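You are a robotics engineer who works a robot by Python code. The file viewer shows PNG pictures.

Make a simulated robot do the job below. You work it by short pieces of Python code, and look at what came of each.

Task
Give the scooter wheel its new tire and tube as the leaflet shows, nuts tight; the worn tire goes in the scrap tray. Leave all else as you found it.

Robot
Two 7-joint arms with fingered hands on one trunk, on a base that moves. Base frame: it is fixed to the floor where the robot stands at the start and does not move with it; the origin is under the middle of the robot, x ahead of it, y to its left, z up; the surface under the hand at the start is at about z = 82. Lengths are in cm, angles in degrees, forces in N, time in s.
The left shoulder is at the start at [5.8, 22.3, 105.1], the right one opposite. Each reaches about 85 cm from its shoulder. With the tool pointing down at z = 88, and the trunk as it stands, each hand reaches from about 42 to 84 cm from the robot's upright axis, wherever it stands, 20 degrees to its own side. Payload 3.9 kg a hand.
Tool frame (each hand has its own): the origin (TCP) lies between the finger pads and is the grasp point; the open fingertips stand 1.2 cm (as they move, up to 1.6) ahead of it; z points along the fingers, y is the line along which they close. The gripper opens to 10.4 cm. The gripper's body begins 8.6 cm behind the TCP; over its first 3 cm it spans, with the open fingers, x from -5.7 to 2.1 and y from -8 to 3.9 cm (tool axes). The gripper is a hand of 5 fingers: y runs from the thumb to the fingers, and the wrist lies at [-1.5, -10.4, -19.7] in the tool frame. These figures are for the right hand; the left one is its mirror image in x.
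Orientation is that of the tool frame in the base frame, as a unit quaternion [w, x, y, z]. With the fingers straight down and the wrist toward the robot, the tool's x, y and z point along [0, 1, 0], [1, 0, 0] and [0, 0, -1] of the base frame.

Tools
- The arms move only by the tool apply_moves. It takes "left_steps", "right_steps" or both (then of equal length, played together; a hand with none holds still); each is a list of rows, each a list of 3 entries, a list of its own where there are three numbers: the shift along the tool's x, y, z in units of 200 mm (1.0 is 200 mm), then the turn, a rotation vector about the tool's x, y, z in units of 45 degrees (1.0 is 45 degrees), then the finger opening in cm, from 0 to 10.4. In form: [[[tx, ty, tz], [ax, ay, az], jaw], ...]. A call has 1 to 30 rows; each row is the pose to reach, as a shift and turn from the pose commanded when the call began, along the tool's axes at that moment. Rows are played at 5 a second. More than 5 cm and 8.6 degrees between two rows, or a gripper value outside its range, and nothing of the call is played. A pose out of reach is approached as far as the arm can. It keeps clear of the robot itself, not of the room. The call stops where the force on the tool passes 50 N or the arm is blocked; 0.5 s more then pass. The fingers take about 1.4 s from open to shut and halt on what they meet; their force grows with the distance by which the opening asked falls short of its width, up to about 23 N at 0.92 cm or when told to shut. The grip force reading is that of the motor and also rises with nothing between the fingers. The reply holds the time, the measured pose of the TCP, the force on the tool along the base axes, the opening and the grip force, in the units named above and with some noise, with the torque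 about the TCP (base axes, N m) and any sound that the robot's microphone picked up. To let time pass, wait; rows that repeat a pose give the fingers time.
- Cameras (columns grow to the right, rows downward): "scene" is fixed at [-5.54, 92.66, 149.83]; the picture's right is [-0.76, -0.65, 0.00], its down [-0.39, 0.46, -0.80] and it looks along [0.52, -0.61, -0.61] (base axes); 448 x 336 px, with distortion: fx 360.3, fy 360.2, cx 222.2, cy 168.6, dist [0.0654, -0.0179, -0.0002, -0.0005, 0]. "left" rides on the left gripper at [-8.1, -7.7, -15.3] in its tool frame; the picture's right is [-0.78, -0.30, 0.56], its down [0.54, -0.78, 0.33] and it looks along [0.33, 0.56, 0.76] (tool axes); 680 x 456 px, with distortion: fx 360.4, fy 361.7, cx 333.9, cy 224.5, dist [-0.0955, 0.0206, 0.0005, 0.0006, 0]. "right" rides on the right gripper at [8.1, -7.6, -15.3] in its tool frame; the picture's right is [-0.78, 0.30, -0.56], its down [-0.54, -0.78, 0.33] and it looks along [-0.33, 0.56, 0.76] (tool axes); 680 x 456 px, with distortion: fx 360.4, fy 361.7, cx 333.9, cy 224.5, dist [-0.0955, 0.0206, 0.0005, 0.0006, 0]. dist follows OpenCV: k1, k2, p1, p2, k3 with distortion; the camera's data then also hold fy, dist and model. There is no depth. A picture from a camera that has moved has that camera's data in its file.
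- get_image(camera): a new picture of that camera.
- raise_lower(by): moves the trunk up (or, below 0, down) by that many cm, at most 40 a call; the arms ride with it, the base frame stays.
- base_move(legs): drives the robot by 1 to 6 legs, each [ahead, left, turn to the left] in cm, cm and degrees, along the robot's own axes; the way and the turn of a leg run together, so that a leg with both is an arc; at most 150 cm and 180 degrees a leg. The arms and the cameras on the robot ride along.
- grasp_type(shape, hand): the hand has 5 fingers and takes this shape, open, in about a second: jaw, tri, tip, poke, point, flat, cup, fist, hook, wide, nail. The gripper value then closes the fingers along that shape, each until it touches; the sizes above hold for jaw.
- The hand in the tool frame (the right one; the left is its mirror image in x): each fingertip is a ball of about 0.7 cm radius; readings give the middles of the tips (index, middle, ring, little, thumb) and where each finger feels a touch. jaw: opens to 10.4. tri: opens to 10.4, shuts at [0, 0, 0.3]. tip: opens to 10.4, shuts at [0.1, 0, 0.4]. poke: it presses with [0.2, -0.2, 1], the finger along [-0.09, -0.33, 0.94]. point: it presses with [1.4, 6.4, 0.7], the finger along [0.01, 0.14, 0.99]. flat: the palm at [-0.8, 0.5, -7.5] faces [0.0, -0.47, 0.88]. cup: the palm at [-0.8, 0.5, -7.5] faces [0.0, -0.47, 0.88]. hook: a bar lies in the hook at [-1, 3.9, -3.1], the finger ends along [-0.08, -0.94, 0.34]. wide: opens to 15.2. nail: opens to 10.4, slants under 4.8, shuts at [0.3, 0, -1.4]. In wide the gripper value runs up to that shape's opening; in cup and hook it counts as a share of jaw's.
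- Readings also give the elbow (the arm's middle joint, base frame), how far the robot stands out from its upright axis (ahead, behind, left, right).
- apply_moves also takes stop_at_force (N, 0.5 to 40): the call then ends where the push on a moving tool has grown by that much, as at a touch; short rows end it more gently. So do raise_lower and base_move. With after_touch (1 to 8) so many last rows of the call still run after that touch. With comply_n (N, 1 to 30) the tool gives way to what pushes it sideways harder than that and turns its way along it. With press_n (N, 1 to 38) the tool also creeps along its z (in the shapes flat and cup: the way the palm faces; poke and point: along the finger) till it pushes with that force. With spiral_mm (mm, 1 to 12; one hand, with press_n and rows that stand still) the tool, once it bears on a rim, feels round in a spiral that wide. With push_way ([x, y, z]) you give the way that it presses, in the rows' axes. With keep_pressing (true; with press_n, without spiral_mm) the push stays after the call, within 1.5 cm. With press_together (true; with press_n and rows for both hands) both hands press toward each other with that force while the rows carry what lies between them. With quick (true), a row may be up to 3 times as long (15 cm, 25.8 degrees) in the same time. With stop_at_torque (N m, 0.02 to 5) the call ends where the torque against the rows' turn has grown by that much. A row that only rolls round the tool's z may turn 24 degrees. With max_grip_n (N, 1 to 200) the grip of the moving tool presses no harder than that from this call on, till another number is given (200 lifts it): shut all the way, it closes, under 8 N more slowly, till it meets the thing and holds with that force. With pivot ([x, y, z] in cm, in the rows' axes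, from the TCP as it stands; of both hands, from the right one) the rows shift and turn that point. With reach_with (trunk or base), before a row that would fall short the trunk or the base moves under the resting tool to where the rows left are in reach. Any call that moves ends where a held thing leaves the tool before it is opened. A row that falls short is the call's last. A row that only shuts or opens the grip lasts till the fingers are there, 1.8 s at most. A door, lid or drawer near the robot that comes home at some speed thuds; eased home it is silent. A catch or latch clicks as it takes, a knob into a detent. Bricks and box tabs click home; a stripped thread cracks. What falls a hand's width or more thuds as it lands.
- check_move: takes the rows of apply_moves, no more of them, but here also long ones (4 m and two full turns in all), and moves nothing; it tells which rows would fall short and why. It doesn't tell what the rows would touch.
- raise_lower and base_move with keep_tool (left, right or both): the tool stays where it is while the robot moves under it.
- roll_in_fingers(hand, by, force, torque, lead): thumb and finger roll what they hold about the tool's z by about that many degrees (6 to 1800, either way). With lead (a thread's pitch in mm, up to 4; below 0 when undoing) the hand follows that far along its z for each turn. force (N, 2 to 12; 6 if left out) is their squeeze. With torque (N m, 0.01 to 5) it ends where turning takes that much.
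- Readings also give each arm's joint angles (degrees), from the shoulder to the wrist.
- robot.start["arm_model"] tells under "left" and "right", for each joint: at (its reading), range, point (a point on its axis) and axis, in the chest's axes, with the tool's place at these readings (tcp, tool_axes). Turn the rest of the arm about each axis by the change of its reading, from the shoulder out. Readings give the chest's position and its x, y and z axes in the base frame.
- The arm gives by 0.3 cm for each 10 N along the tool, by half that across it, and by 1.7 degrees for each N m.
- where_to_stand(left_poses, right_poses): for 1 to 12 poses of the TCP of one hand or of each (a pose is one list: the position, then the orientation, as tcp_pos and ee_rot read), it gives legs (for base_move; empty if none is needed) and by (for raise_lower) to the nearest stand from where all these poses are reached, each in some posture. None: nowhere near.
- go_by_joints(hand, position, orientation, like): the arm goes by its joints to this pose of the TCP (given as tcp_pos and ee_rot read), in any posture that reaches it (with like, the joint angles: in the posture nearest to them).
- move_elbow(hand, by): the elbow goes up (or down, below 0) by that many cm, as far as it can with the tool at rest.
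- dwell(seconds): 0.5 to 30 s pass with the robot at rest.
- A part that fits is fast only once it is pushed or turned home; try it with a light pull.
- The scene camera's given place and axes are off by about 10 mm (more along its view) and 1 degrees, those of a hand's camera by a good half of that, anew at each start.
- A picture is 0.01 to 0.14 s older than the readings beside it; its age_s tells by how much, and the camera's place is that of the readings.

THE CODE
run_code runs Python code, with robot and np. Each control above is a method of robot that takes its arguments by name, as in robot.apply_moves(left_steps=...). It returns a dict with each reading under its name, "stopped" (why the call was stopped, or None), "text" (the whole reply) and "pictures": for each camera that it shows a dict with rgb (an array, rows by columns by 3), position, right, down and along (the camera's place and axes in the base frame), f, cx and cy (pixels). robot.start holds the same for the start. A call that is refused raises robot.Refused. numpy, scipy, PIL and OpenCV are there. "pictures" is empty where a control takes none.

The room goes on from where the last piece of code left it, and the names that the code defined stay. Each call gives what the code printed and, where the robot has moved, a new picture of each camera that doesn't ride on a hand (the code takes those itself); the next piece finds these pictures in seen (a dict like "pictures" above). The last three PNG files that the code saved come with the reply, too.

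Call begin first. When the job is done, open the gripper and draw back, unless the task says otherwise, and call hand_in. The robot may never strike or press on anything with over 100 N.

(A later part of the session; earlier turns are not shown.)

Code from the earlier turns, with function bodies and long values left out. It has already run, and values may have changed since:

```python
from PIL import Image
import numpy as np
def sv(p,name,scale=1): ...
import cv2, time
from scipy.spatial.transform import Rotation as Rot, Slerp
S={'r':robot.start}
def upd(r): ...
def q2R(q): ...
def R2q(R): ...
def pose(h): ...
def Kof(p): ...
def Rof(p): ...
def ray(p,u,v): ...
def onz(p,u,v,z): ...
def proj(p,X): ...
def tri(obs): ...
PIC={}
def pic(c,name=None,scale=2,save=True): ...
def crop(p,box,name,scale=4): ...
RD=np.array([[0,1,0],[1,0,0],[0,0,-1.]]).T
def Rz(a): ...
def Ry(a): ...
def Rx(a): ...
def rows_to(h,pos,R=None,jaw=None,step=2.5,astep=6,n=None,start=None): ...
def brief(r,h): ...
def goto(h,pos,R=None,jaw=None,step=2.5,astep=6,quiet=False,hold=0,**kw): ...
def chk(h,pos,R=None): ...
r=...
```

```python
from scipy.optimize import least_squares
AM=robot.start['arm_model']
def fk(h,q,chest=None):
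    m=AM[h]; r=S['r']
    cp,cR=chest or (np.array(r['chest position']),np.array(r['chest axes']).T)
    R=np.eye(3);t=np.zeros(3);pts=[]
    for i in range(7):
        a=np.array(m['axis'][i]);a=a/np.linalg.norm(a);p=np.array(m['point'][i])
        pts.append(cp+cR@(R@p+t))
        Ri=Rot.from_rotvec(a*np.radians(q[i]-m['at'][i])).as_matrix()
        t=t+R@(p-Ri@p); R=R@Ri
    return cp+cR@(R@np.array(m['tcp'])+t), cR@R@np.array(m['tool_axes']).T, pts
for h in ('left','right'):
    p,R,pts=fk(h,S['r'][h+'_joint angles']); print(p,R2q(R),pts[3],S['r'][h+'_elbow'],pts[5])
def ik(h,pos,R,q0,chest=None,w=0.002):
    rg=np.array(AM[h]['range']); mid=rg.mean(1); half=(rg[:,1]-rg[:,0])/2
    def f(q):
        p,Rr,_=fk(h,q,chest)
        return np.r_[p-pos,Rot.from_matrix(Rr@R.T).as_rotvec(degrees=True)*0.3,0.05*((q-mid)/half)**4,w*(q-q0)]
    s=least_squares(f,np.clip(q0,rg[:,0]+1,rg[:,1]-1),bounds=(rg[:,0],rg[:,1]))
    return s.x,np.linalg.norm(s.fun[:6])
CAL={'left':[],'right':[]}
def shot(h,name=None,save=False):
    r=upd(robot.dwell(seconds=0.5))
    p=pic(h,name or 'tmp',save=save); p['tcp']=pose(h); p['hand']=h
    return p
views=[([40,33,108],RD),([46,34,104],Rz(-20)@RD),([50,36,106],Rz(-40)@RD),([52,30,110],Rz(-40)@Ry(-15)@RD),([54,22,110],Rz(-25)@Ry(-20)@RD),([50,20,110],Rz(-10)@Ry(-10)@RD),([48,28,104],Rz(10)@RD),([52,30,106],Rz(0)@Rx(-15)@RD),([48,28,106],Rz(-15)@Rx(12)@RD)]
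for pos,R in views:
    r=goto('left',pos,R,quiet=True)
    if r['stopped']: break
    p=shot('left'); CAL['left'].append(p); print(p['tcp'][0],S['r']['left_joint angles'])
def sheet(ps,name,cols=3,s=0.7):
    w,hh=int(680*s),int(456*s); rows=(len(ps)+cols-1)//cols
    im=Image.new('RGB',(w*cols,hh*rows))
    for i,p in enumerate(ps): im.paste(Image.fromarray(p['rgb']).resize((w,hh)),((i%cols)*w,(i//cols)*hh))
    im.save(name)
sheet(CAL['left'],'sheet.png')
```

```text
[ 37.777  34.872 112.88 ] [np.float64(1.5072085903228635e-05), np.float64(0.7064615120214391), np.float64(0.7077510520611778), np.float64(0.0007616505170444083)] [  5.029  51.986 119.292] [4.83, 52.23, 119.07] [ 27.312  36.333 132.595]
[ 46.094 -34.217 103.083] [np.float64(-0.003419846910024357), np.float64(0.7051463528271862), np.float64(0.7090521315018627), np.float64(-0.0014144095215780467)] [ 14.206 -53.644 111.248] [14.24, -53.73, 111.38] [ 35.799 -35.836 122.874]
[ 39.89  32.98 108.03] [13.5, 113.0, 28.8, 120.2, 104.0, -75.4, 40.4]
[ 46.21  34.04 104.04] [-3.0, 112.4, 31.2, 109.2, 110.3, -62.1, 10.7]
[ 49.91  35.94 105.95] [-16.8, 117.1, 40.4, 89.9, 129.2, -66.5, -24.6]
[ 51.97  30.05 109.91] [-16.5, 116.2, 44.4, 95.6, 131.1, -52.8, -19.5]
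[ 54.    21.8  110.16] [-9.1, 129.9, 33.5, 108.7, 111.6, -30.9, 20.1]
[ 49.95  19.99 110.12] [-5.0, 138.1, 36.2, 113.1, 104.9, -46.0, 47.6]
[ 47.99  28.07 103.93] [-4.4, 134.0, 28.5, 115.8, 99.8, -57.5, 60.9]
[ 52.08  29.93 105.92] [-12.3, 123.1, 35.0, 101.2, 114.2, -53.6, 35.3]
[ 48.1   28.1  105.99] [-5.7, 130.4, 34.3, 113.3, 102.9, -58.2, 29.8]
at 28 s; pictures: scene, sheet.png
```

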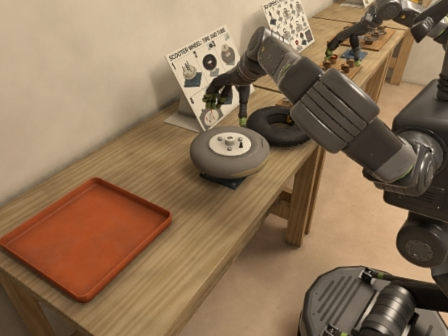

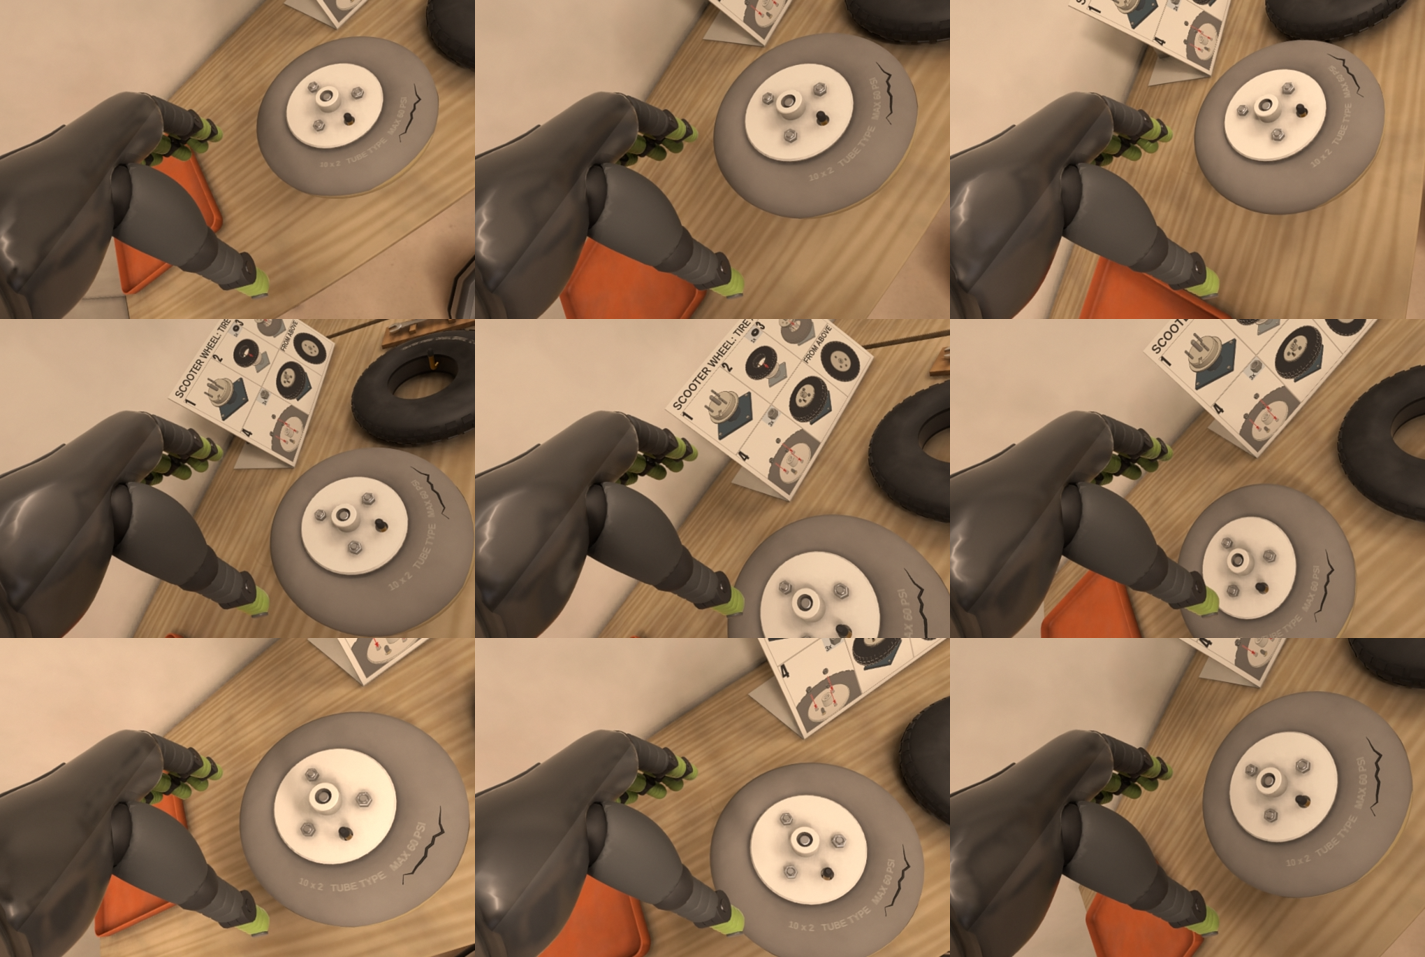

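```python
views=[([52,30,108],Rz(-60)@RD),([56,24,110],Rz(-85)@RD),([56,22,108],Rz(-60)@Ry(-20)@RD),([46,26,108],Rz(35)@RD)]
for pos,R in views:
    r=goto('left',pos,R,quiet=True)
    if r['stopped']: break
    p=shot('left'); CAL['left'].append(p); print(p['tcp'][0],S['r']['left_joint angles'])
r=goto('left',[40,48,112],RD)
views=[([46,-22,106],RD),([48,-14,108],Ry(-15)@RD),([50,-2,108],Ry(-15)@RD),([50,8,108],RD),([50,14,106],Rz(-10)@RD),([46,16,108],Rz(-35)@RD),([52,12,108],Rz(20)@RD),([54,8,110],Rz(30)@Ry(-15)@RD)]
for pos,R in views:
    r=goto('right',pos,R,quiet=True)
    if r['stopped']: break
    p=shot('right'); CAL['right'].append(p); print(p['tcp'][0],S['r']['right_joint angles'])
sheet(CAL['left'][9:]+CAL['right'],'sheet.png')
```

```text
[ 51.88  29.95 107.9 ] [-29.8, 126.2, 53.5, 79.8, 140.1, -73.9, -42.0]
[ 55.98  24.08 110.12] [-47.2, 142.2, 71.1, 55.6, 144.3, -91.1, -63.1]
[ 56.    21.97 107.99] [-45.5, 122.7, 69.3, 85.8, 142.5, -53.9, -41.2]
[ 46.08  25.96 107.97] [-11.2, 137.9, 46.3, 113.1, 99.1, -83.3, 87.7]
left t 42.5 pos [39.96, 48.07, 111.97] q [0.001, 0.705, 0.709, 0.0] F [-0.9, -0.7, -0.2] T [-0.02, -0.06, -0.04] w 10.38 gf 0.1 stop None
   >> left joints allow a turn about the tool's z of: [90.0, -130.0]
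[ 46.13 -21.96 105.98] [136.6, 57.2, -93.6, 117.5, -91.8, 87.0, -119.5]
[ 47.93 -13.94 108.13] [137.1, 46.4, -93.3, 122.9, -105.5, 84.0, -102.2]
[ 49.89  -1.93 107.83] [135.5, 24.0, -93.7, 110.6, -107.1, 85.6, -92.1]
[ 50.03   7.77 107.94] [132.7, 5.1, -90.0, 84.1, -93.8, 89.4, -100.8]
[ 50.07  14.08 106.06] [132.2, -8.8, -92.4, 71.0, -94.0, 92.9, -92.0]
[ 47.69  15.18 107.29] [135.4, -16.2, -92.5, 63.0, -89.8, 102.9, -80.3]
[ 51.9   12.09 108.07] [127.9, 2.7, -86.3, 76.9, -94.1, 80.0, -122.5]
[ 53.92   7.97 109.99] [125.9, 16.7, -85.0, 92.2, -104.1, 67.2, -126.1]
at 59 s; pictures: scene, sheet.png
```

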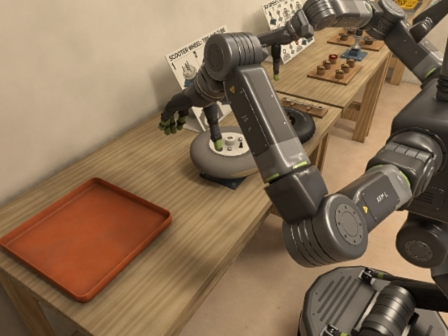

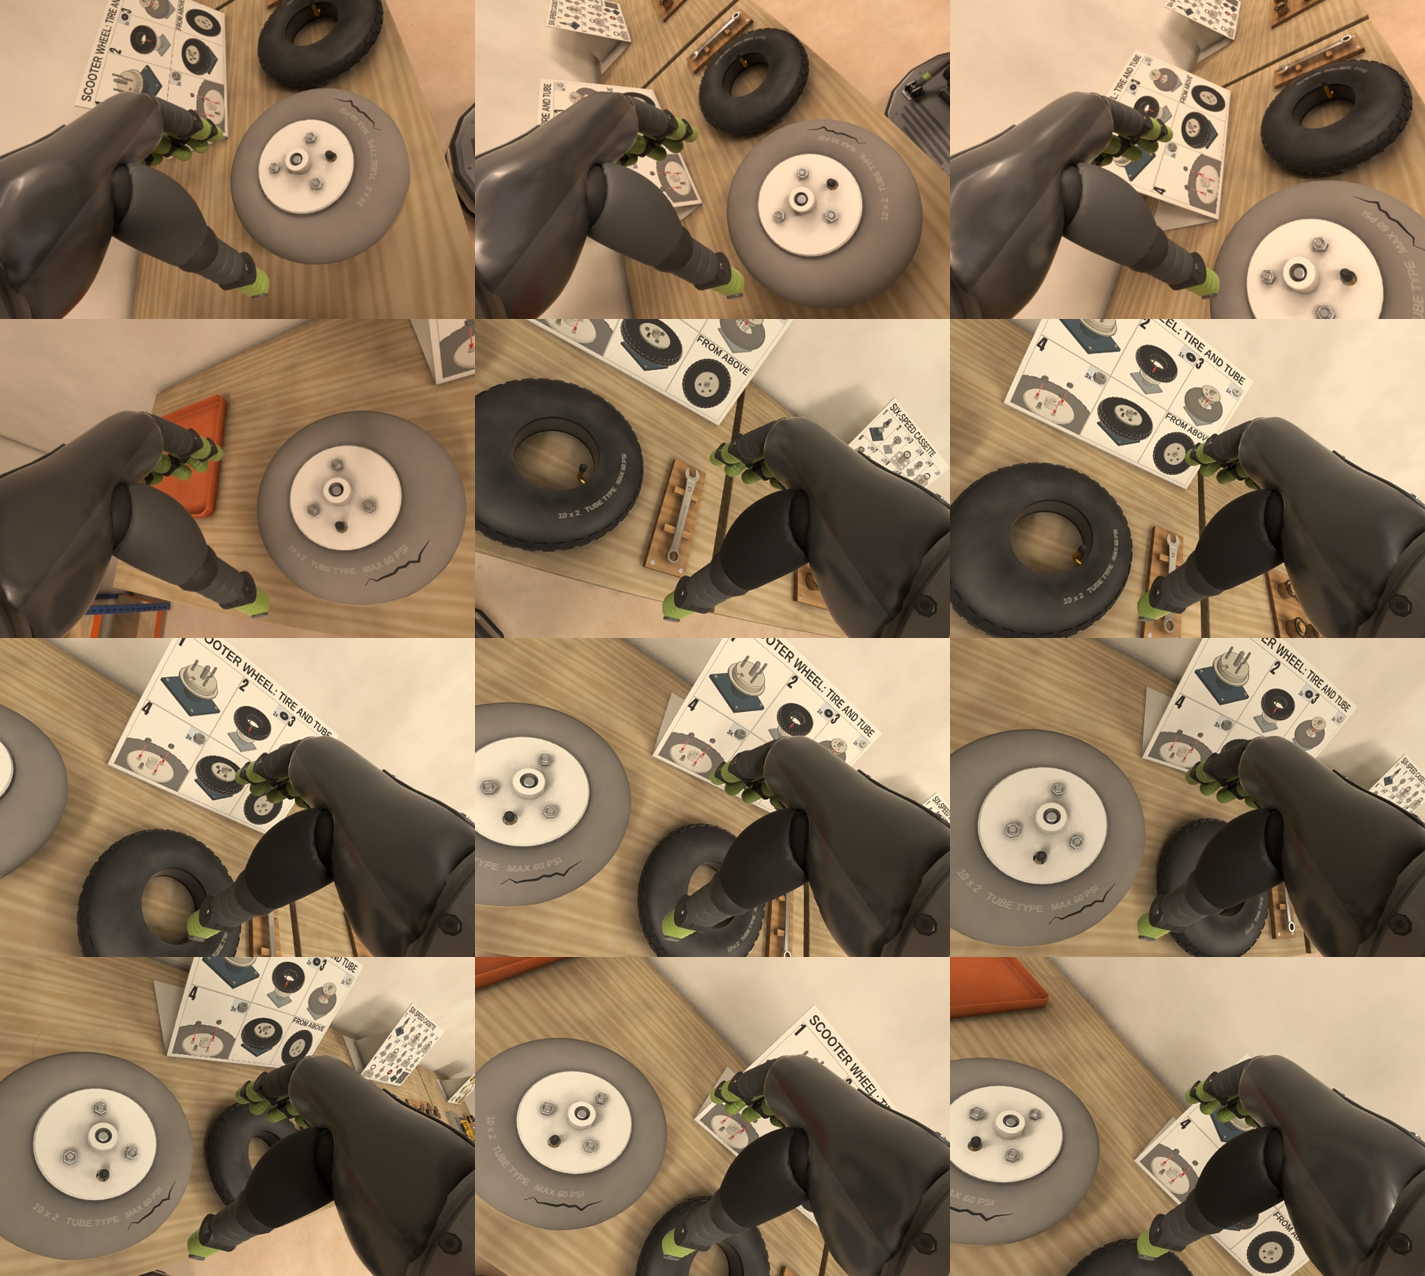

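```python
views=[([57,12,110],Rz(55)@RD),([58,4,110],Rz(50)@Ry(-20)@RD),([54,4,108],Rz(0)@Rx(20)@RD)]
for pos,R in views:
    r=goto('right',pos,R,quiet=True)
    if r['stopped']: break
    p=shot('right'); CAL['right'].append(p); print(p['tcp'][0],S['r']['right_joint angles'])
NOM={}
for h in CAL:
    ts=[p['tcp'][1].T@(p['position']-p['tcp'][0]) for p in CAL[h]]
    Rs=Rot.from_matrix([p['tcp'][1].T@Rof(p) for p in CAL[h]])
    NOM[h]=(np.mean(ts,0),Rs.mean().as_matrix()); print(h,NOM[h][0],np.std(ts,0),np.degrees((Rs.mean().inv()*Rs).magnitude()))
poly=np.array([[330,185],[430,132],[480,135],[560,185],[680,255],[680,456],[460,456],[465,365],[400,395],[340,430],[262,440],[262,395],[290,360],[345,335],[350,290],[385,255],[330,215]])
def handmask(h):
    m=np.full((456,680),255,np.uint8); P=poly.copy()
    if h=='left': P[:,0]=np.clip(655-P[:,0],0,680)
    cv2.fillPoly(m,[P],0); return cv2.erode(m,np.ones((21,21),np.uint8))
sift=cv2.SIFT_create(contrastThreshold=0.02)
ALL=CAL['left']+CAL['right']
FE=[]
for p in ALL:
    g=cv2.cvtColor(p['rgb'],cv2.COLOR_RGB2GRAY); g2=cv2.resize(g,None,fx=2,fy=2,interpolation=cv2.INTER_CUBIC)
    k,d=sift.detectAndCompute(g2,cv2.resize(handmask(p['hand']),None,fx=2,fy=2))
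    uv=(np.array([x.pt for x in k])-0.25+0.5)/2-0.5
    n=cv2.undistortPoints(uv[:,None],Kof(p),np.array(p['dist']))[:,0]
    FE.append((uv,d,np.c_[n,np.ones(len(n))]))
bf=cv2.BFMatcher(); M=[]
for i in range(len(ALL)):
    for j in range(i+1,len(ALL)):
        mm=[a for a,b in bf.knnMatch(FE[i][1],FE[j][1],k=2) if a.distance<0.7*b.distance]
        for a in mm: M.append((i,j,a.queryIdx,a.trainIdx))
M=np.array(M); print(len(M))
N1=np.array([FE[i][2][a] for i,j,a,b in M]);N2=np.array([FE[j][2][b] for i,j,a,b in M])
def campose(p,x):
    o=0 if p['hand']=='left' else 6
    Rc=Rot.from_matrix(Rof(p)).as_matrix()
    return np.array(p['position'])+Rc@x[o:o+3], Rc@Rot.from_rotvec(np.radians(x[o+3:o+6])).as_matrix()
def epi(x,sel=None,full=False):
    cp=[campose(p,x) for p in ALL]; O=np.array([c[0] for c in cp]);RR=np.array([c[1] for c in cp])
    s=slice(None) if sel is None else sel
    d1=np.einsum('nij,nj->ni',RR[M[s,0]],N1[s]);d2=np.einsum('nij,nj->ni',RR[M[s,1]],N2[s]);b=O[M[s,1]]-O[M[s,0]]
    e=np.einsum('ni,ni->n',b,np.cross(d1,d2))
    g1=np.einsum('nji,nj->ni',RR[M[s,0]],np.cross(d2,b))[:,:2];g2=np.einsum('nji,nj->ni',RR[M[s,1]],np.cross(b,d1))[:,:2]
    return 360*e/np.sqrt((g1**2).sum(1)+(g2**2).sum(1))
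x=np.zeros(12); e=epi(x); sel=np.abs(e)<12; print(sel.sum(),np.median(np.abs(e[sel])))
for fs in (3,1,0.4):
    s=least_squares(lambda x:np.r_[epi(x,sel),x*0.3],x,loss='cauchy',f_scale=fs); x=s.x; e=epi(x); print(x,np.median(np.abs(e[sel])))
    sel=np.abs(e)<4*fs
print(sel.sum(), np.sqrt(np.diag(np.linalg.inv(s.jac.T@s.jac)))*0.3)
```

```text
[ 56.68  11.67 110.05] [119.7, 1.5, -73.1, 58.2, -86.6, 76.9, -172.3]
[ 58.05   3.97 110.05] [111.7, 24.0, -70.1, 86.2, -95.7, 60.2, -162.8]
[ 54.07   4.17 107.76] [118.5, 19.9, -76.0, 92.0, -103.0, 82.4, -98.8]
left [ -8.072  -7.687 -15.326] [0.082 0.09  0.098] [0.195 0.162 0.15  0.174 0.12  0.195 0.121 0.123 0.096 0.197 0.05  0.113 0.08 ]
right [  8.106  -7.736 -15.208] [0.086 0.061 0.096] [0.097 0.146 0.114 0.133 0.148 0.178 0.072 0.105 0.152 0.111 0.106]
33771
27135 2.3627613365508635
[ 0.417  0.431  0.698 -0.344  0.117  0.013  0.332  0.269  0.454  0.238  0.238  0.341] 0.5424208253744551
[ 0.449  0.472  0.735 -0.31   0.115 -0.019  0.361  0.273  0.487  0.232  0.191  0.346] 0.5238110449490461
[ 0.492  0.502  0.791 -0.277  0.091 -0.036  0.345  0.269  0.53   0.221  0.184  0.347] 0.47748436453796705
23018 [0.005 0.005 0.004 0.007 0.006 0.005 0.006 0.005 0.004 0.008 0.008 0.004]
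at 67 s; pictures: scene
```

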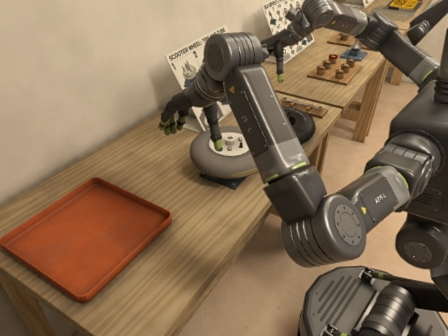

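```python
def campose(p,x,al=None):
    al=AL if al is None else al
    o=0 if p['hand']=='left' else 6
    Rc=Rot.from_matrix(Rof(p)).as_matrix(); oc=np.array(p['position'])
    t,Rn=NOM[p['hand']]; o2=p['tcp'][0]+p['tcp'][1]@t; R2=p['tcp'][1]@Rn
    oc=oc+(o2-oc)*al; Rc=Rc@Rot.from_rotvec(Rot.from_matrix(Rc.T@R2).as_rotvec()*al).as_matrix()
    return oc+Rc@x[o:o+3], Rc@Rot.from_rotvec(np.radians(x[o+3:o+6])).as_matrix()
AL=0; sel=np.abs(epi(x))<4
XS={}
for AL in (0,0.25,0.5,0.75,1):
    s=least_squares(lambda x:np.r_[epi(x,sel),x*0.3],x,loss='cauchy',f_scale=1); e=epi(s.x); print(AL,s.x,np.median(np.abs(e[sel]))); XS[AL]=s.x
```

```text
0 [ 0.453  0.476  0.737 -0.306  0.111 -0.022  0.367  0.268  0.483  0.226  0.186  0.344] 0.48867743557477356
0.25 [ 0.445  0.491  0.711 -0.248  0.085 -0.01   0.365  0.299  0.468  0.289  0.216  0.388] 0.45014255947686943
0.5 [ 0.437  0.513  0.69  -0.179  0.053 -0.008  0.354  0.327  0.453  0.357  0.26   0.425] 0.45395990769971534
0.75 [ 0.426  0.539  0.675 -0.1    0.019 -0.01   0.345  0.345  0.44   0.423  0.307  0.456] 0.4792481062862295
1 [ 0.424  0.58   0.667 -0.001 -0.014 -0.026  0.341  0.36   0.43   0.481  0.35   0.484] 0.5259486300478734
at 67 s; pictures: none, as the robot has not moved
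```

```python
AL=0.4
base=[campose(p,np.zeros(12)) for p in ALL]
HI=np.array([0 if p['hand']=='left' else 1 for p in ALL])
O0=np.array([b[0] for b in base]);RR0=np.array([b[1] for b in base])
def poses(z):
    x=z[:12].reshape(2,6)[HI]; d=z[12:].reshape(-1,6)
    O=O0+np.einsum('nij,nj->ni',RR0,x[:,:3])+d[:,:3]
    RR=Rot.from_rotvec(np.radians(d[:,3:])).as_matrix()@RR0@Rot.from_rotvec(np.radians(x[:,3:])).as_matrix()
    return O,RR
def epi2(z,s):
    O,RR=poses(z)
    d1=np.einsum('nij,nj->ni',RR[M[s,0]],N1[s]);d2=np.einsum('nij,nj->ni',RR[M[s,1]],N2[s]);b=O[M[s,1]]-O[M[s,0]]
    e=np.einsum('ni,ni->n',b,np.cross(d1,d2))
    g1=np.einsum('nji,nj->ni',RR[M[s,0]],np.cross(d2,b))[:,:2];g2=np.einsum('nji,nj->ni',RR[M[s,1]],np.cross(b,d1))[:,:2]
    return 360*e/np.sqrt((g1**2).sum(1)+(g2**2).sum(1))
z=np.r_[XS[0.5],np.zeros(6*len(ALL))]
idx=np.where(np.abs(epi2(z,slice(None)))<3)[0]
rng=np.random.default_rng(0)
# cap per pair
keep=[]
for key in set(map(tuple,M[idx,:2])):
    ii=idx[(M[idx,0]==key[0])&(M[idx,1]==key[1])]
    if len(ii)>=8: keep+=list(rng.permutation(ii)[:50])
keep=np.array(keep); print(len(keep))
def res(z):
    e=epi2(z,keep)/0.3; e=np.sign(e)*np.sqrt(np.log1p(e**2))
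    return np.r_[e,z[:12]/0.6,z[12:]/0.08]
t0=time.time(); s=least_squares(res,z,max_nfev=25); z=s.x
print(time.time()-t0,z[:12],np.median(np.abs(epi2(z,keep))))
print(np.sqrt(np.diag(np.linalg.inv(s.jac.T@s.jac)))[:12])
O,RR=poses(z)
for al in (0,0.5,1):
    D=np.array([np.r_[O[i]-campose(p,z[:12],al)[0],Rot.from_matrix(RR[i]@campose(p,z[:12],al)[1].T).as_rotvec(degrees=True)] for i,p in enumerate(ALL)])
    print(al,D.std(0))
print(z[12:].reshape(-1,6))
```

```text
11581
37.81303882598877 [ 0.443  0.648  0.669  0.032 -0.014 -0.114  0.279  0.33   0.387  0.475  0.375  0.4  ] 0.13400472205951686
[0.069 0.053 0.081 0.056 0.046 0.062 0.068 0.057 0.084 0.056 0.05  0.063]
0 [0.051 0.065 0.067 0.057 0.058 0.066]
0.5 [0.036 0.046 0.043 0.042 0.055 0.046]
1 [0.042 0.064 0.065 0.058 0.078 0.05 ]
[[ 0.045  0.061  0.063 -0.095 -0.044 -0.015]
 [-0.059  0.05  -0.038  0.018 -0.02  -0.032]
 [-0.006  0.001 -0.01  -0.049 -0.006 -0.04 ]
 [ 0.01   0.023 -0.059  0.121  0.076 -0.016]
 [-0.042 -0.01  -0.017 -0.014 -0.073  0.078]
 [ 0.002  0.005 -0.073  0.027 -0.018  0.074]
 [ 0.011 -0.07   0.022  0.007 -0.102 -0.062]
 [ 0.024 -0.021  0.023  0.024  0.075 -0.053]
 [-0.089 -0.006  0.064 -0.004 -0.042  0.04 ]
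 [ 0.017 -0.022  0.011 -0.033  0.012 -0.018]
 [ 0.049 -0.089 -0.069 -0.002  0.026 -0.009]
 [-0.036  0.003  0.057  0.023  0.038 -0.01 ]
 [ 0.025  0.035 -0.01  -0.013  0.079  0.055]
 [-0.019 -0.01   0.059  0.048  0.043  0.049]
 [ 0.079 -0.037  0.029  0.019  0.031  0.025]
 [ 0.048  0.028 -0.023  0.056 -0.103 -0.014]
 [ 0.001  0.011  0.014  0.004 -0.015 -0.031]
 [-0.012  0.035  0.003 -0.051  0.053 -0.134]
 [-0.05   0.088 -0.098 -0.007  0.053 -0.04 ]
 [ 0.016 -0.107  0.011  0.035  0.047  0.042]
 [-0.004  0.016 -0.028 -0.023 -0.011  0.013]
 [ 0.017 -0.024  0.038 -0.015 -0.025  0.019]
 [ 0.001  0.082 -0.01   0.03  -0.018  0.006]
 [-0.028 -0.042  0.043 -0.043 -0.075  0.053]]
at 67 s; pictures: none, as the robot has not moved
```

```python
XC=z[:12].copy()
def setpose(p,o,R):
    p['raw']={k:p[k] for k in ('position','right','down','along')}
    p['position']=o;p['right'],p['down'],p['along']=R.T
for i,p in enumerate(ALL): setpose(p,O[i],RR[i])
def shot(h,name=None,save=False,scale=2,wait=True):
    if wait: r=upd(robot.dwell(seconds=0.5))
    p=dict(robot.get_image(camera=h)['pictures'][h]); p['tcp']=pose(h); p['hand']=h; p['tips']=S['r'][h+'_fingertips']
    setpose(p,*campose(p,XC,0.5))
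    if name: PIC[name]=p
    if save or name: sv(p,(name or h)+'.png',scale)
    return p
def circ(c,r,n=72,a0=0,a1=360):
    a=np.radians(np.linspace(a0,a1,n,endpoint=False)); return np.c_[c[0]+r*np.cos(a),c[1]+r*np.sin(a),np.full(n,c[2])]
def view(p,X,half=60,scale=6,curves=(),pts=(),gamma=1.0):
    u,v=proj(p,X)[0] if len(X)==3 else X
    u0,v0=int(round(u-half)),int(round(v-half))
    im=Image.fromarray(p['rgb']).crop((u0,v0,u0+2*half,v0+2*half)).resize((2*half*scale,)*2,Image.BICUBIC)
    a=np.array(im)
    if gamma!=1: a=(255*(a/255.)**gamma).astype(np.uint8)
    f=lambda U:((U-[u0,v0]+0.5)*scale-0.5)
    cols=[(255,0,0),(0,255,0),(0,120,255),(255,0,255),(255,255,0),(0,255,255)]
    for k,c in enumerate(curves):
        cv2.polylines(a,[np.round(f(proj(p,c))*16).astype(np.int32)],True,cols[k%6],1,cv2.LINE_AA,4)
    for k,c in enumerate(pts):
        cv2.drawMarker(a,tuple(int(t) for t in np.round(f(proj(p,c))[0])),cols[k%6],cv2.MARKER_CROSS,12,1)
    VW.append((p,u0,v0,scale))
    return a
VW=[]
def tile(ims,name,cols=2):
    h,w=ims[0].shape[:2]; rows=(len(ims)+cols-1)//cols
    a=np.zeros((h*rows,w*cols,3),np.uint8)
    for i,m in enumerate(ims): a[(i//cols)*h:(i//cols+1)*h,(i%cols)*w:(i%cols+1)*w]=m
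    Image.fromarray(a).save(name); S['tile']=(VW[-len(ims):],cols,w,h)
def T(X,Y,t=None):
    vs,cols,w,h=t or S['tile']; i=int(Y//h)*cols+int(X//w); p,u0,v0,s=vs[i]
    return p,(X%w+0.5)/s-0.5+u0,(Y%h+0.5)/s-0.5+v0
tile([view(ALL[i],[52.5,22,94],half=70,scale=5) for i in (6,10,17,19)],'a.png')
```

```text
at 67 s; pictures: a.png
```

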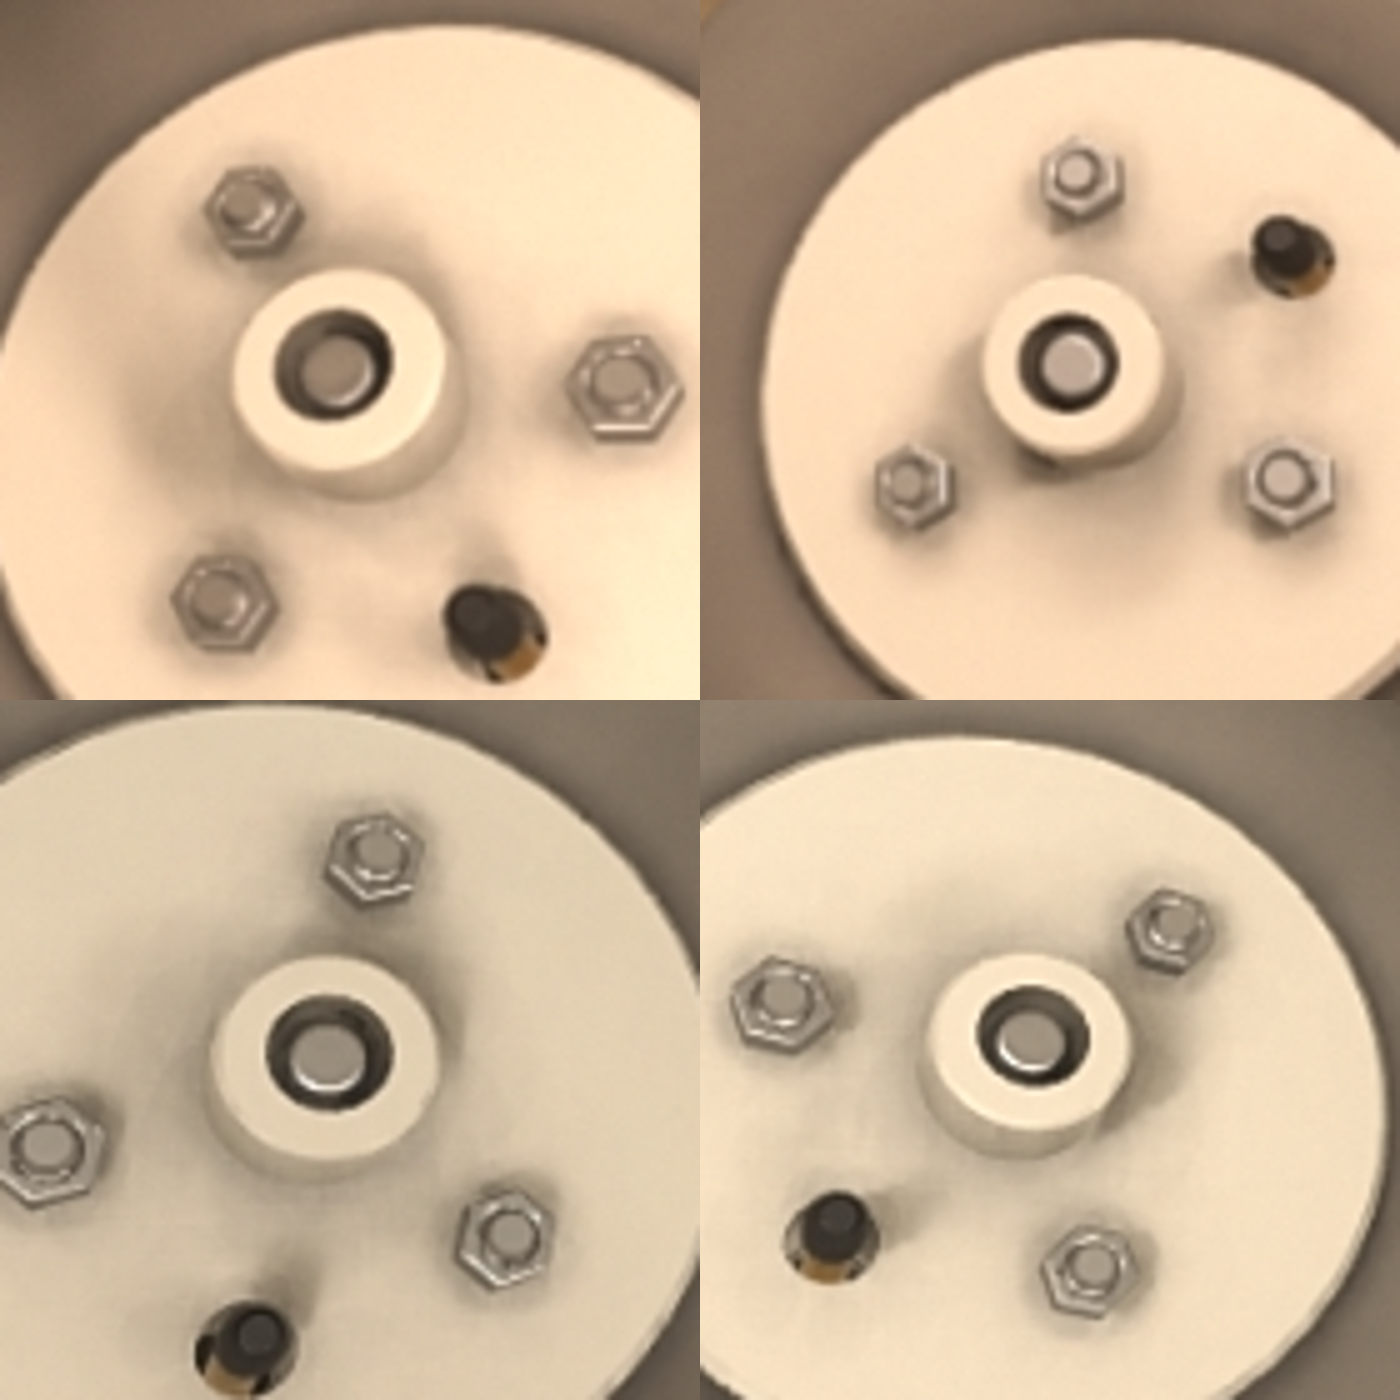

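```python
t1=S['tile']
def TT(l): return tri([T(*a) for a in l])
print('boss hole',TT([(334,365),(1069,362),(330,1052),(1033,1035)]))
print('spindle top',TT([(335,371),(1072,366),(328,1057),(1032,1039)]))
print('stud b',TT([(243,207),(905,484),(378,852),(1174,922)]))
print('stud a',TT([(620,377),(1076,171),(515,1236),(1092,1265)]))
print('stud c',TT([(216,598),(1282,479),(50,1143),(785,996)]))
print('valve top',TT([(469,608),(1275,237),(260,1328),(840,1213)]))
print('valve hole',TT([(497,635),(1293,260),(246,1349),(831,1238)]))
from scipy.ndimage import map_coordinates, gaussian_filter
def edgepts(p,c,r,sign=0,w=3,n=90,a0=0,a1=360,thr=6):
    if 'g' not in p: p['g']=gaussian_filter(p['rgb'].astype(float).mean(2),0.6)
    P=proj(p,circ(c,r,n,a0,a1)); P2=proj(p,circ(c,r*1.01,n,a0,a1)); Pt=proj(p,circ(c,r,n,a0+.5,a1+.5))-P
    Nn=np.c_[Pt[:,1],-Pt[:,0]]; Nn/=np.linalg.norm(Nn,axis=1)[:,None]; Nn*=np.sign(((P2-P)*Nn).sum(1))[:,None]
    ts=np.arange(-w,w+.01,0.1); out=[]; hm=handmask(p['hand'])
    for q,nn in zip(P,Nn):
        if not(5<q[0]<674 and 5<q[1]<450) or hm[int(q[1]),int(q[0])]==0 and not p.get('nomask'): continue
        pr=map_coordinates(p['g'],[q[1]+ts*nn[1],q[0]+ts*nn[0]],order=3,prefilter=False); g=np.gradient(pr)*10
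        g=np.abs(g) if sign==0 else g*sign; k=g.argmax()
        if g[k]>thr and 0<k<len(ts)-1: out.append(q+ts[k]*nn)
    return np.array(out)
def rays(p,U):
    n=cv2.undistortPoints(np.array(U,float)[:,None],Kof(p),np.array(p['dist']))[:,0]
    return np.c_[n,np.ones(len(n))]@Rof(p).T
def fitcirc(ps,c,r,sign=0,ws=(4,2,1.5),fixz=False,fixr=False,**kw):
    v=np.r_[c,r].astype(float); v0=v.copy()
    for w in ws:
        E=[(p,edgepts(p,v[:3],v[3],sign,w,**kw)) for p in ps]; E=[(p['position'],rays(p,U)) for p,U in E if len(U)>3]
        def f(v):
            return np.r_[np.concatenate([np.linalg.norm((o+d*((v[2]-o[2])/d[:,2])[:,None])[:,:2]-v[:2],axis=1)-v[3] for o,d in E]),100*fixz*(v[2]-v0[2]),100*fixr*(v[3]-v0[3])]
        s=least_squares(f,v,loss='cauchy',f_scale=0.04); v=s.x
    return v,len(s.fun),np.median(np.abs(s.fun))
WV=[ALL[i] for i in list(range(13))+list(range(16,24))]
c=TT([(334,365),(1069,362),(330,1052),(1033,1035)])[0]
print('boss hole',fitcirc(WV,c,0.8,1))
print('plate',fitcirc(WV,c-[0,0,1.8],5.7,-1,ws=(8,4,2)))
```

```text
boss hole (array([52.291, 22.307, 94.276]), [0.02, 0.03, 0.02, 0.02])
spindle top (array([52.301, 22.322, 94.057]), [0.02, 0.02, 0.02, 0.03])
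stud b (array([55.859, 22.837, 93.218]), [0.07, 0.05, 0.03, 0.01])
stud a (array([50.943, 18.957, 93.322]), [0.02, 0.03, 0.05, 0.03])
stud c (array([50.11 , 25.132, 93.204]), [0.04, 0.0, 0.03, 0.01])
valve top (array([48.48 , 21.764, 94.032]), [0.01, 0.01, 0.02, 0.02])
valve hole (array([48.448, 21.767, 92.504]), [0.03, 0.01, 0.01, 0.04])
boss hole (array([52.307, 22.312, 94.257,  0.835]), 1892, np.float64(0.007677815060706916))
plate (array([52.271, 22.295, 92.269,  6.377]), 1727, np.float64(0.013308153311077042))
at 67 s; pictures: none, as the robot has not moved
```

```python
HUB=np.array([52.30,22.31]); A0=8.1
NUT={k:HUB+3.6*np.array([np.cos(np.radians(a)),np.sin(np.radians(a))]) for k,a in (('b',A0),('c',A0+120),('a',A0+240))}
print(NUT)
SP=[]
for pos,R in [([52,-12,100],RD),([54,-30,96],RD),([58,-34,94],Rz(-20)@RD),([50,-32,94],Rz(-40)@RD)]:
    r=goto('right',pos,R,quiet=True)
    if r['stopped']: break
    SP.append(shot('right')); print(SP[-1]['tcp'][0],S['r']['right_joint angles'])
sheet(SP,'a.png',2,1.0)
```

```text
{'b': array([55.864, 22.817]), 'c': array([50.079, 25.143]), 'a': array([50.957, 18.97 ])}
[ 51.96 -12.21 100.3 ] [116.7, 39.3, -82.6, 109.8, -106.0, 89.9, -110.5]
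[ 54.1  -29.94  96.04] [108.0, 64.0, -82.2, 107.9, -107.4, 77.2, -135.1]
[ 57.97 -34.15  93.88] [106.1, 59.8, -84.4, 99.5, -116.4, 81.9, -120.2]
[ 49.88 -31.79  94.02] [107.1, 61.4, -83.9, 117.2, -118.6, 101.6, -90.5]
at 76 s; pictures: scene, a.png
```

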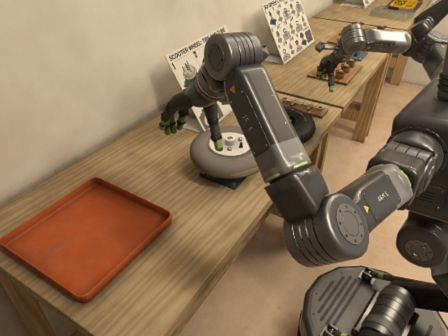

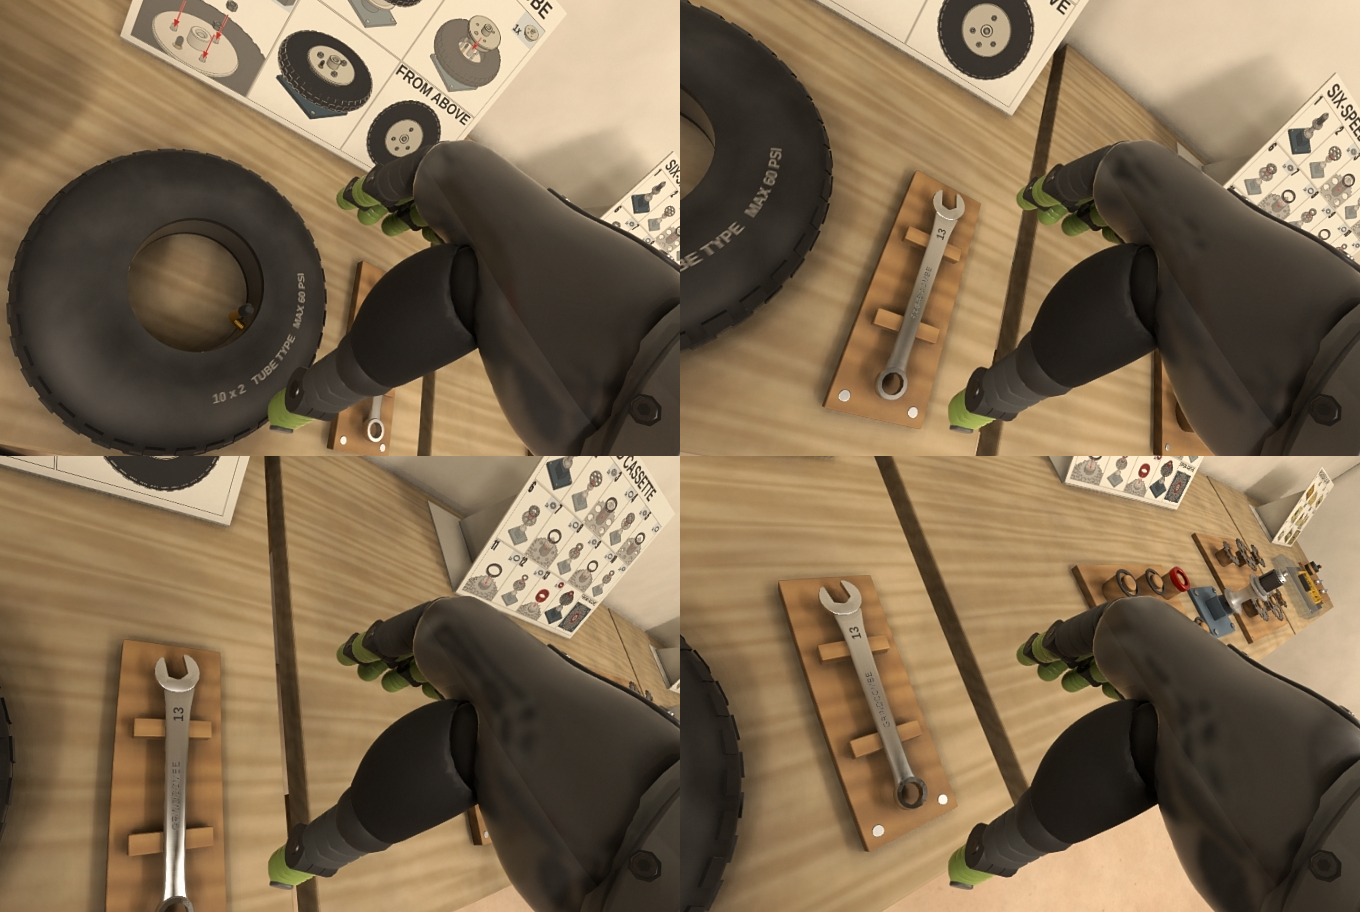

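```python
ring=tri([(SP[0],375,431),(SP[1],892-680,383),(SP[3],910-680,793-456)]);print(ring)
oe=tri([(SP[1],950-680,200),(SP[2],177,668-456),(SP[3],838-680,595-456)]);print(oe)
tile([view(SP[i],ring[0],half=35,scale=8) for i in (0,1,3)]+[view(SP[i],oe[0],half=35,scale=8) for i in (1,2,3)],'a.png',3)
tA=S['tile']
mid=(ring[0]+oe[0])/2
tile([view(SP[i],mid,half=140,scale=3) for i in (1,3)],'b.png',2)
tB=S['tile']
```

```text
(array([ 49.057, -29.547,  85.045]), [0.08, 0.06, 0.07])
(array([ 64.262, -27.538,  84.529]), [0.14, 0.08, 0.14])
at 76 s; pictures: a.png, b.png
```

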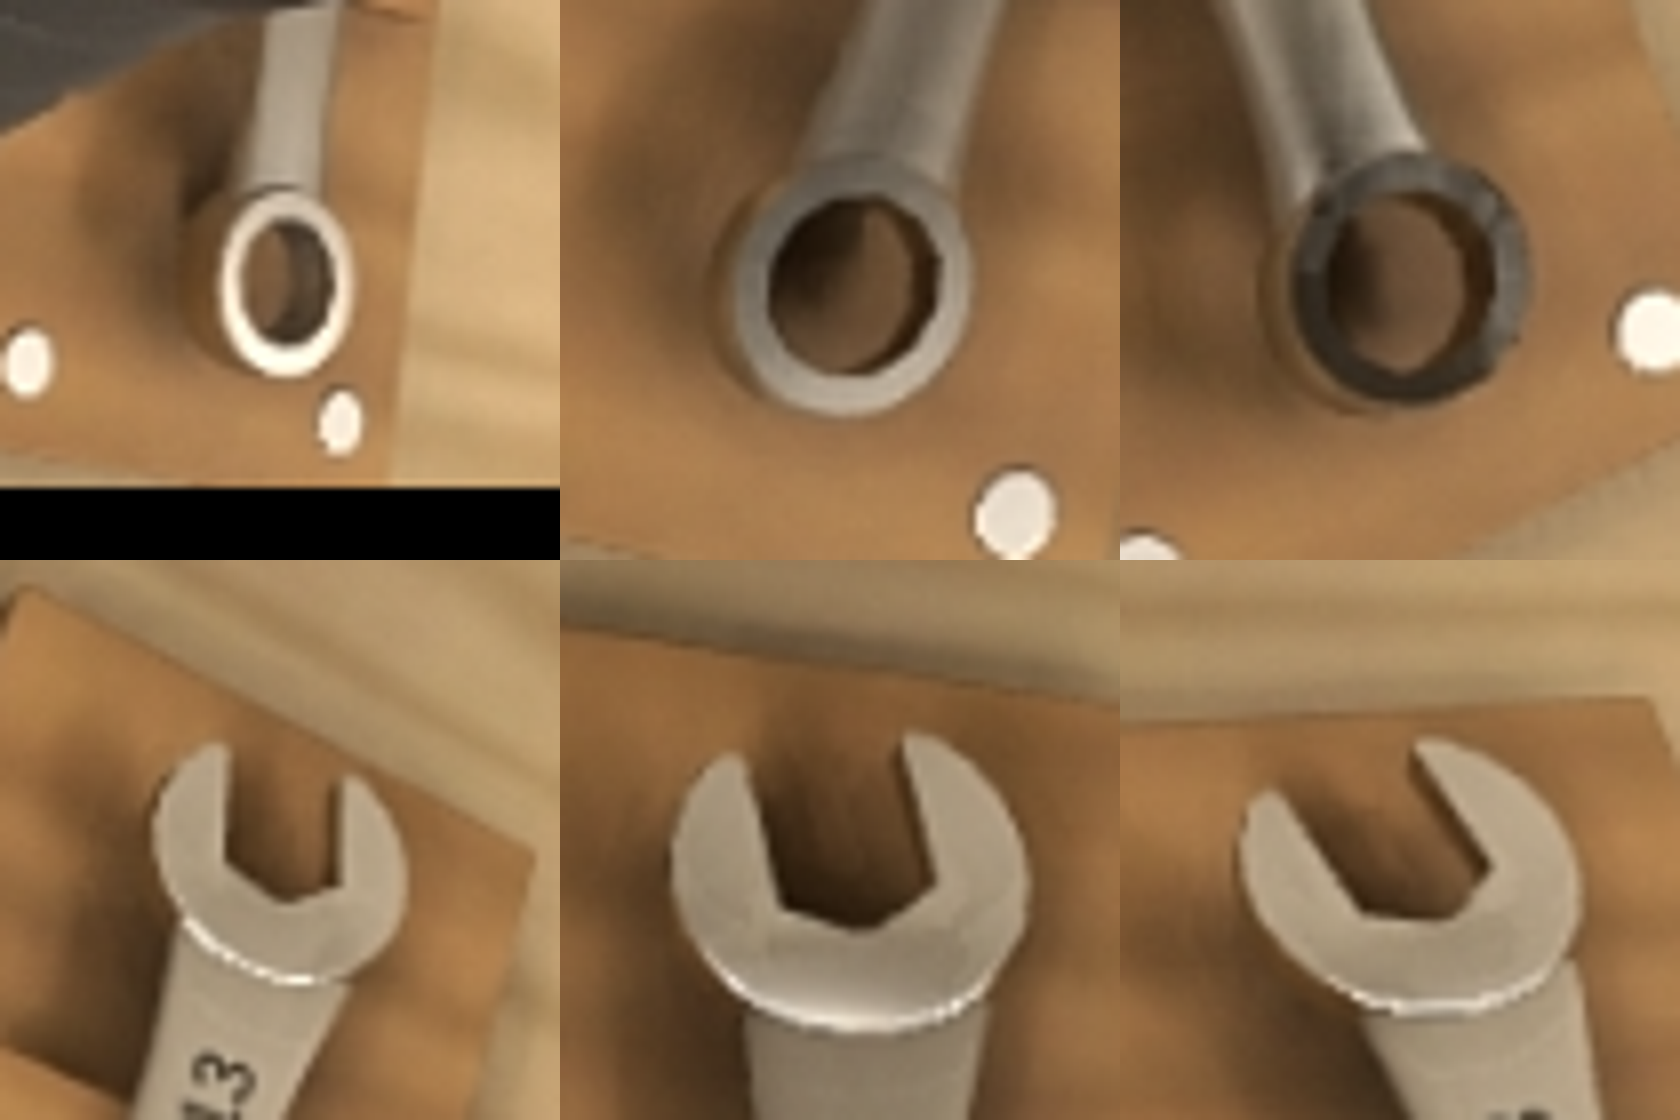

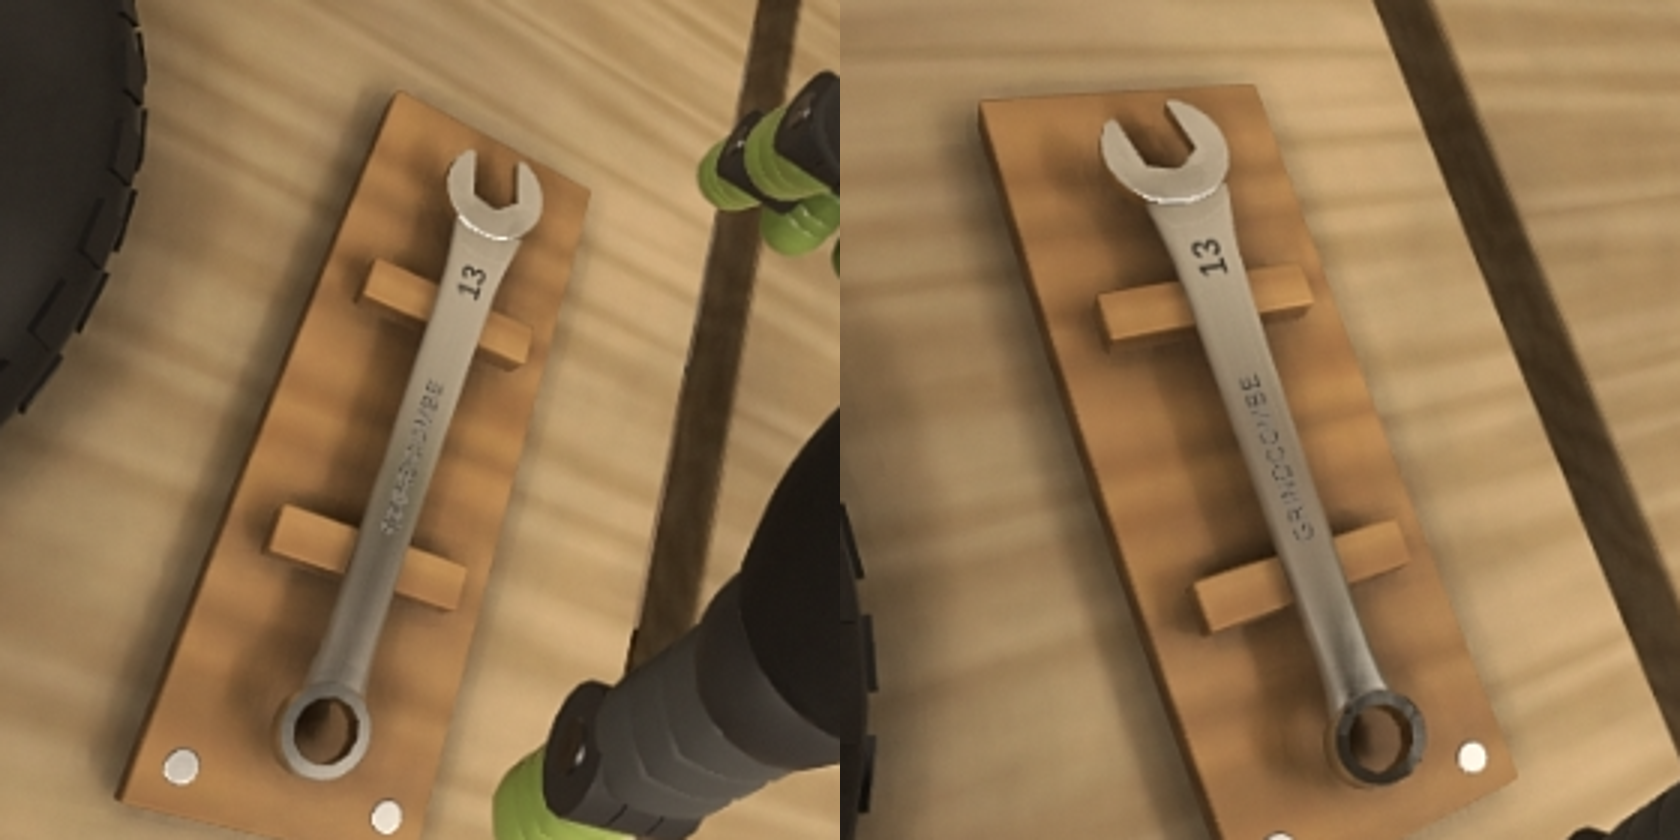

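```python
S['tile']=tA
print('ring top',TT([(286,282),(853,285),(1412,281)]))
print('throat',TT([(290,903),(860,932),(1442,919)]))
print('throat L',TT([(224,860),(777,908),(1362,913)]))
print('throat R',TT([(342,884),(939,885),(1492,868)]))
print('tipL',TT([(229,744),(744,756),(1277,791)]))
print('tipR',TT([(344,775),(905,735),(1414,743)]))
S['tile']=tB
print('13',TT([(472,283),(1209,258)]))
print('G',TT([(391,528),(1303,533)]))
print('E',TT([(435,386),(1250,381)]))
print('blk1',TT([(283,505),(1193,582)]),TT([(457,611),(1412,558)]))
print('blk2',TT([(378,259),(1098,295)]),TT([(520,365),(1313,301)]))
print('screw',TT([(181,766),(1279,846-7)]),TT([(386,817),(1471,757)]))
print('board',TT([(400,91),(981,101)]),TT([(591,191),(1255,85)]))
S['tile']=tA
E=[[(281,189),(354,280),(285,378),(218,290),(333,212),(335,352),(235,345),(238,212)],
   [(870,153),(971,270),(850,417),(733,300),(945,185),(935,375),(765,385),(775,195)],
   [(1410,153),(1531,270),(1410,407),(1293,280),(1495,185),(1498,362),(1330,370),(1325,190)]]
obs=[ray(*T(*a)) for l in E for a in l]
def f(v):
    n=np.array([v[4],v[5],1]);n/=np.linalg.norm(n)
    return [np.linalg.norm(o+d*((v[:3]-o)@n)/(d@n)-v[:3])-v[3] for o,d in obs]
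s=least_squares(f,np.r_[ring[0],1,0,0]);print(s.x,np.std(s.fun))
```

```text
ring top (array([ 49.092, -29.627,  84.995]), [0.01, 0.01, 0.02])
throat (array([ 63.387, -27.792,  84.758]), [0.06, 0.01, 0.06])
throat L (array([ 63.464, -27.061,  84.666]), [0.06, 0.05, 0.02])
throat R (array([ 64.029, -28.324,  84.65 ]), [0.07, 0.06, 0.05])
tipL (array([ 64.833, -26.535,  84.522]), [0.09, 0.07, 0.04])
tipR (array([ 65.446, -27.836,  84.46 ]), [0.06, 0.05, 0.02])
13 (array([ 60.838, -28.091,  84.888]), [0.02, 0.02])
G (array([ 54.06 , -29.196,  84.207]), [0.01, 0.01])
E (array([ 57.5  , -28.356,  85.292]), [0.0, 0.0])
blk1 (array([ 53.365, -26.577,  84.132]), [0.03, 0.03]) (array([ 53.041, -31.76 ,  83.995]), [0.01, 0.01])
blk2 (array([ 60.201, -25.606,  84.388]), [0.01, 0.01]) (array([ 59.707, -30.475,  84.548]), [0.05, 0.05])
screw (array([ 47.479, -27.686,  82.155]), [0.1, 0.1]) (array([ 48.066, -32.399,  83.158]), [0.01, 0.01])
board (array([ 65.85 , -23.786,  83.454]), [0.01, 0.01]) (array([ 66.519, -30.411,  83.889]), [0.01, 0.01])
[ 49.114 -29.655  84.973   1.03    0.01    0.059] 0.026452837223943416
at 76 s; pictures: none, as the robot has not moved
```

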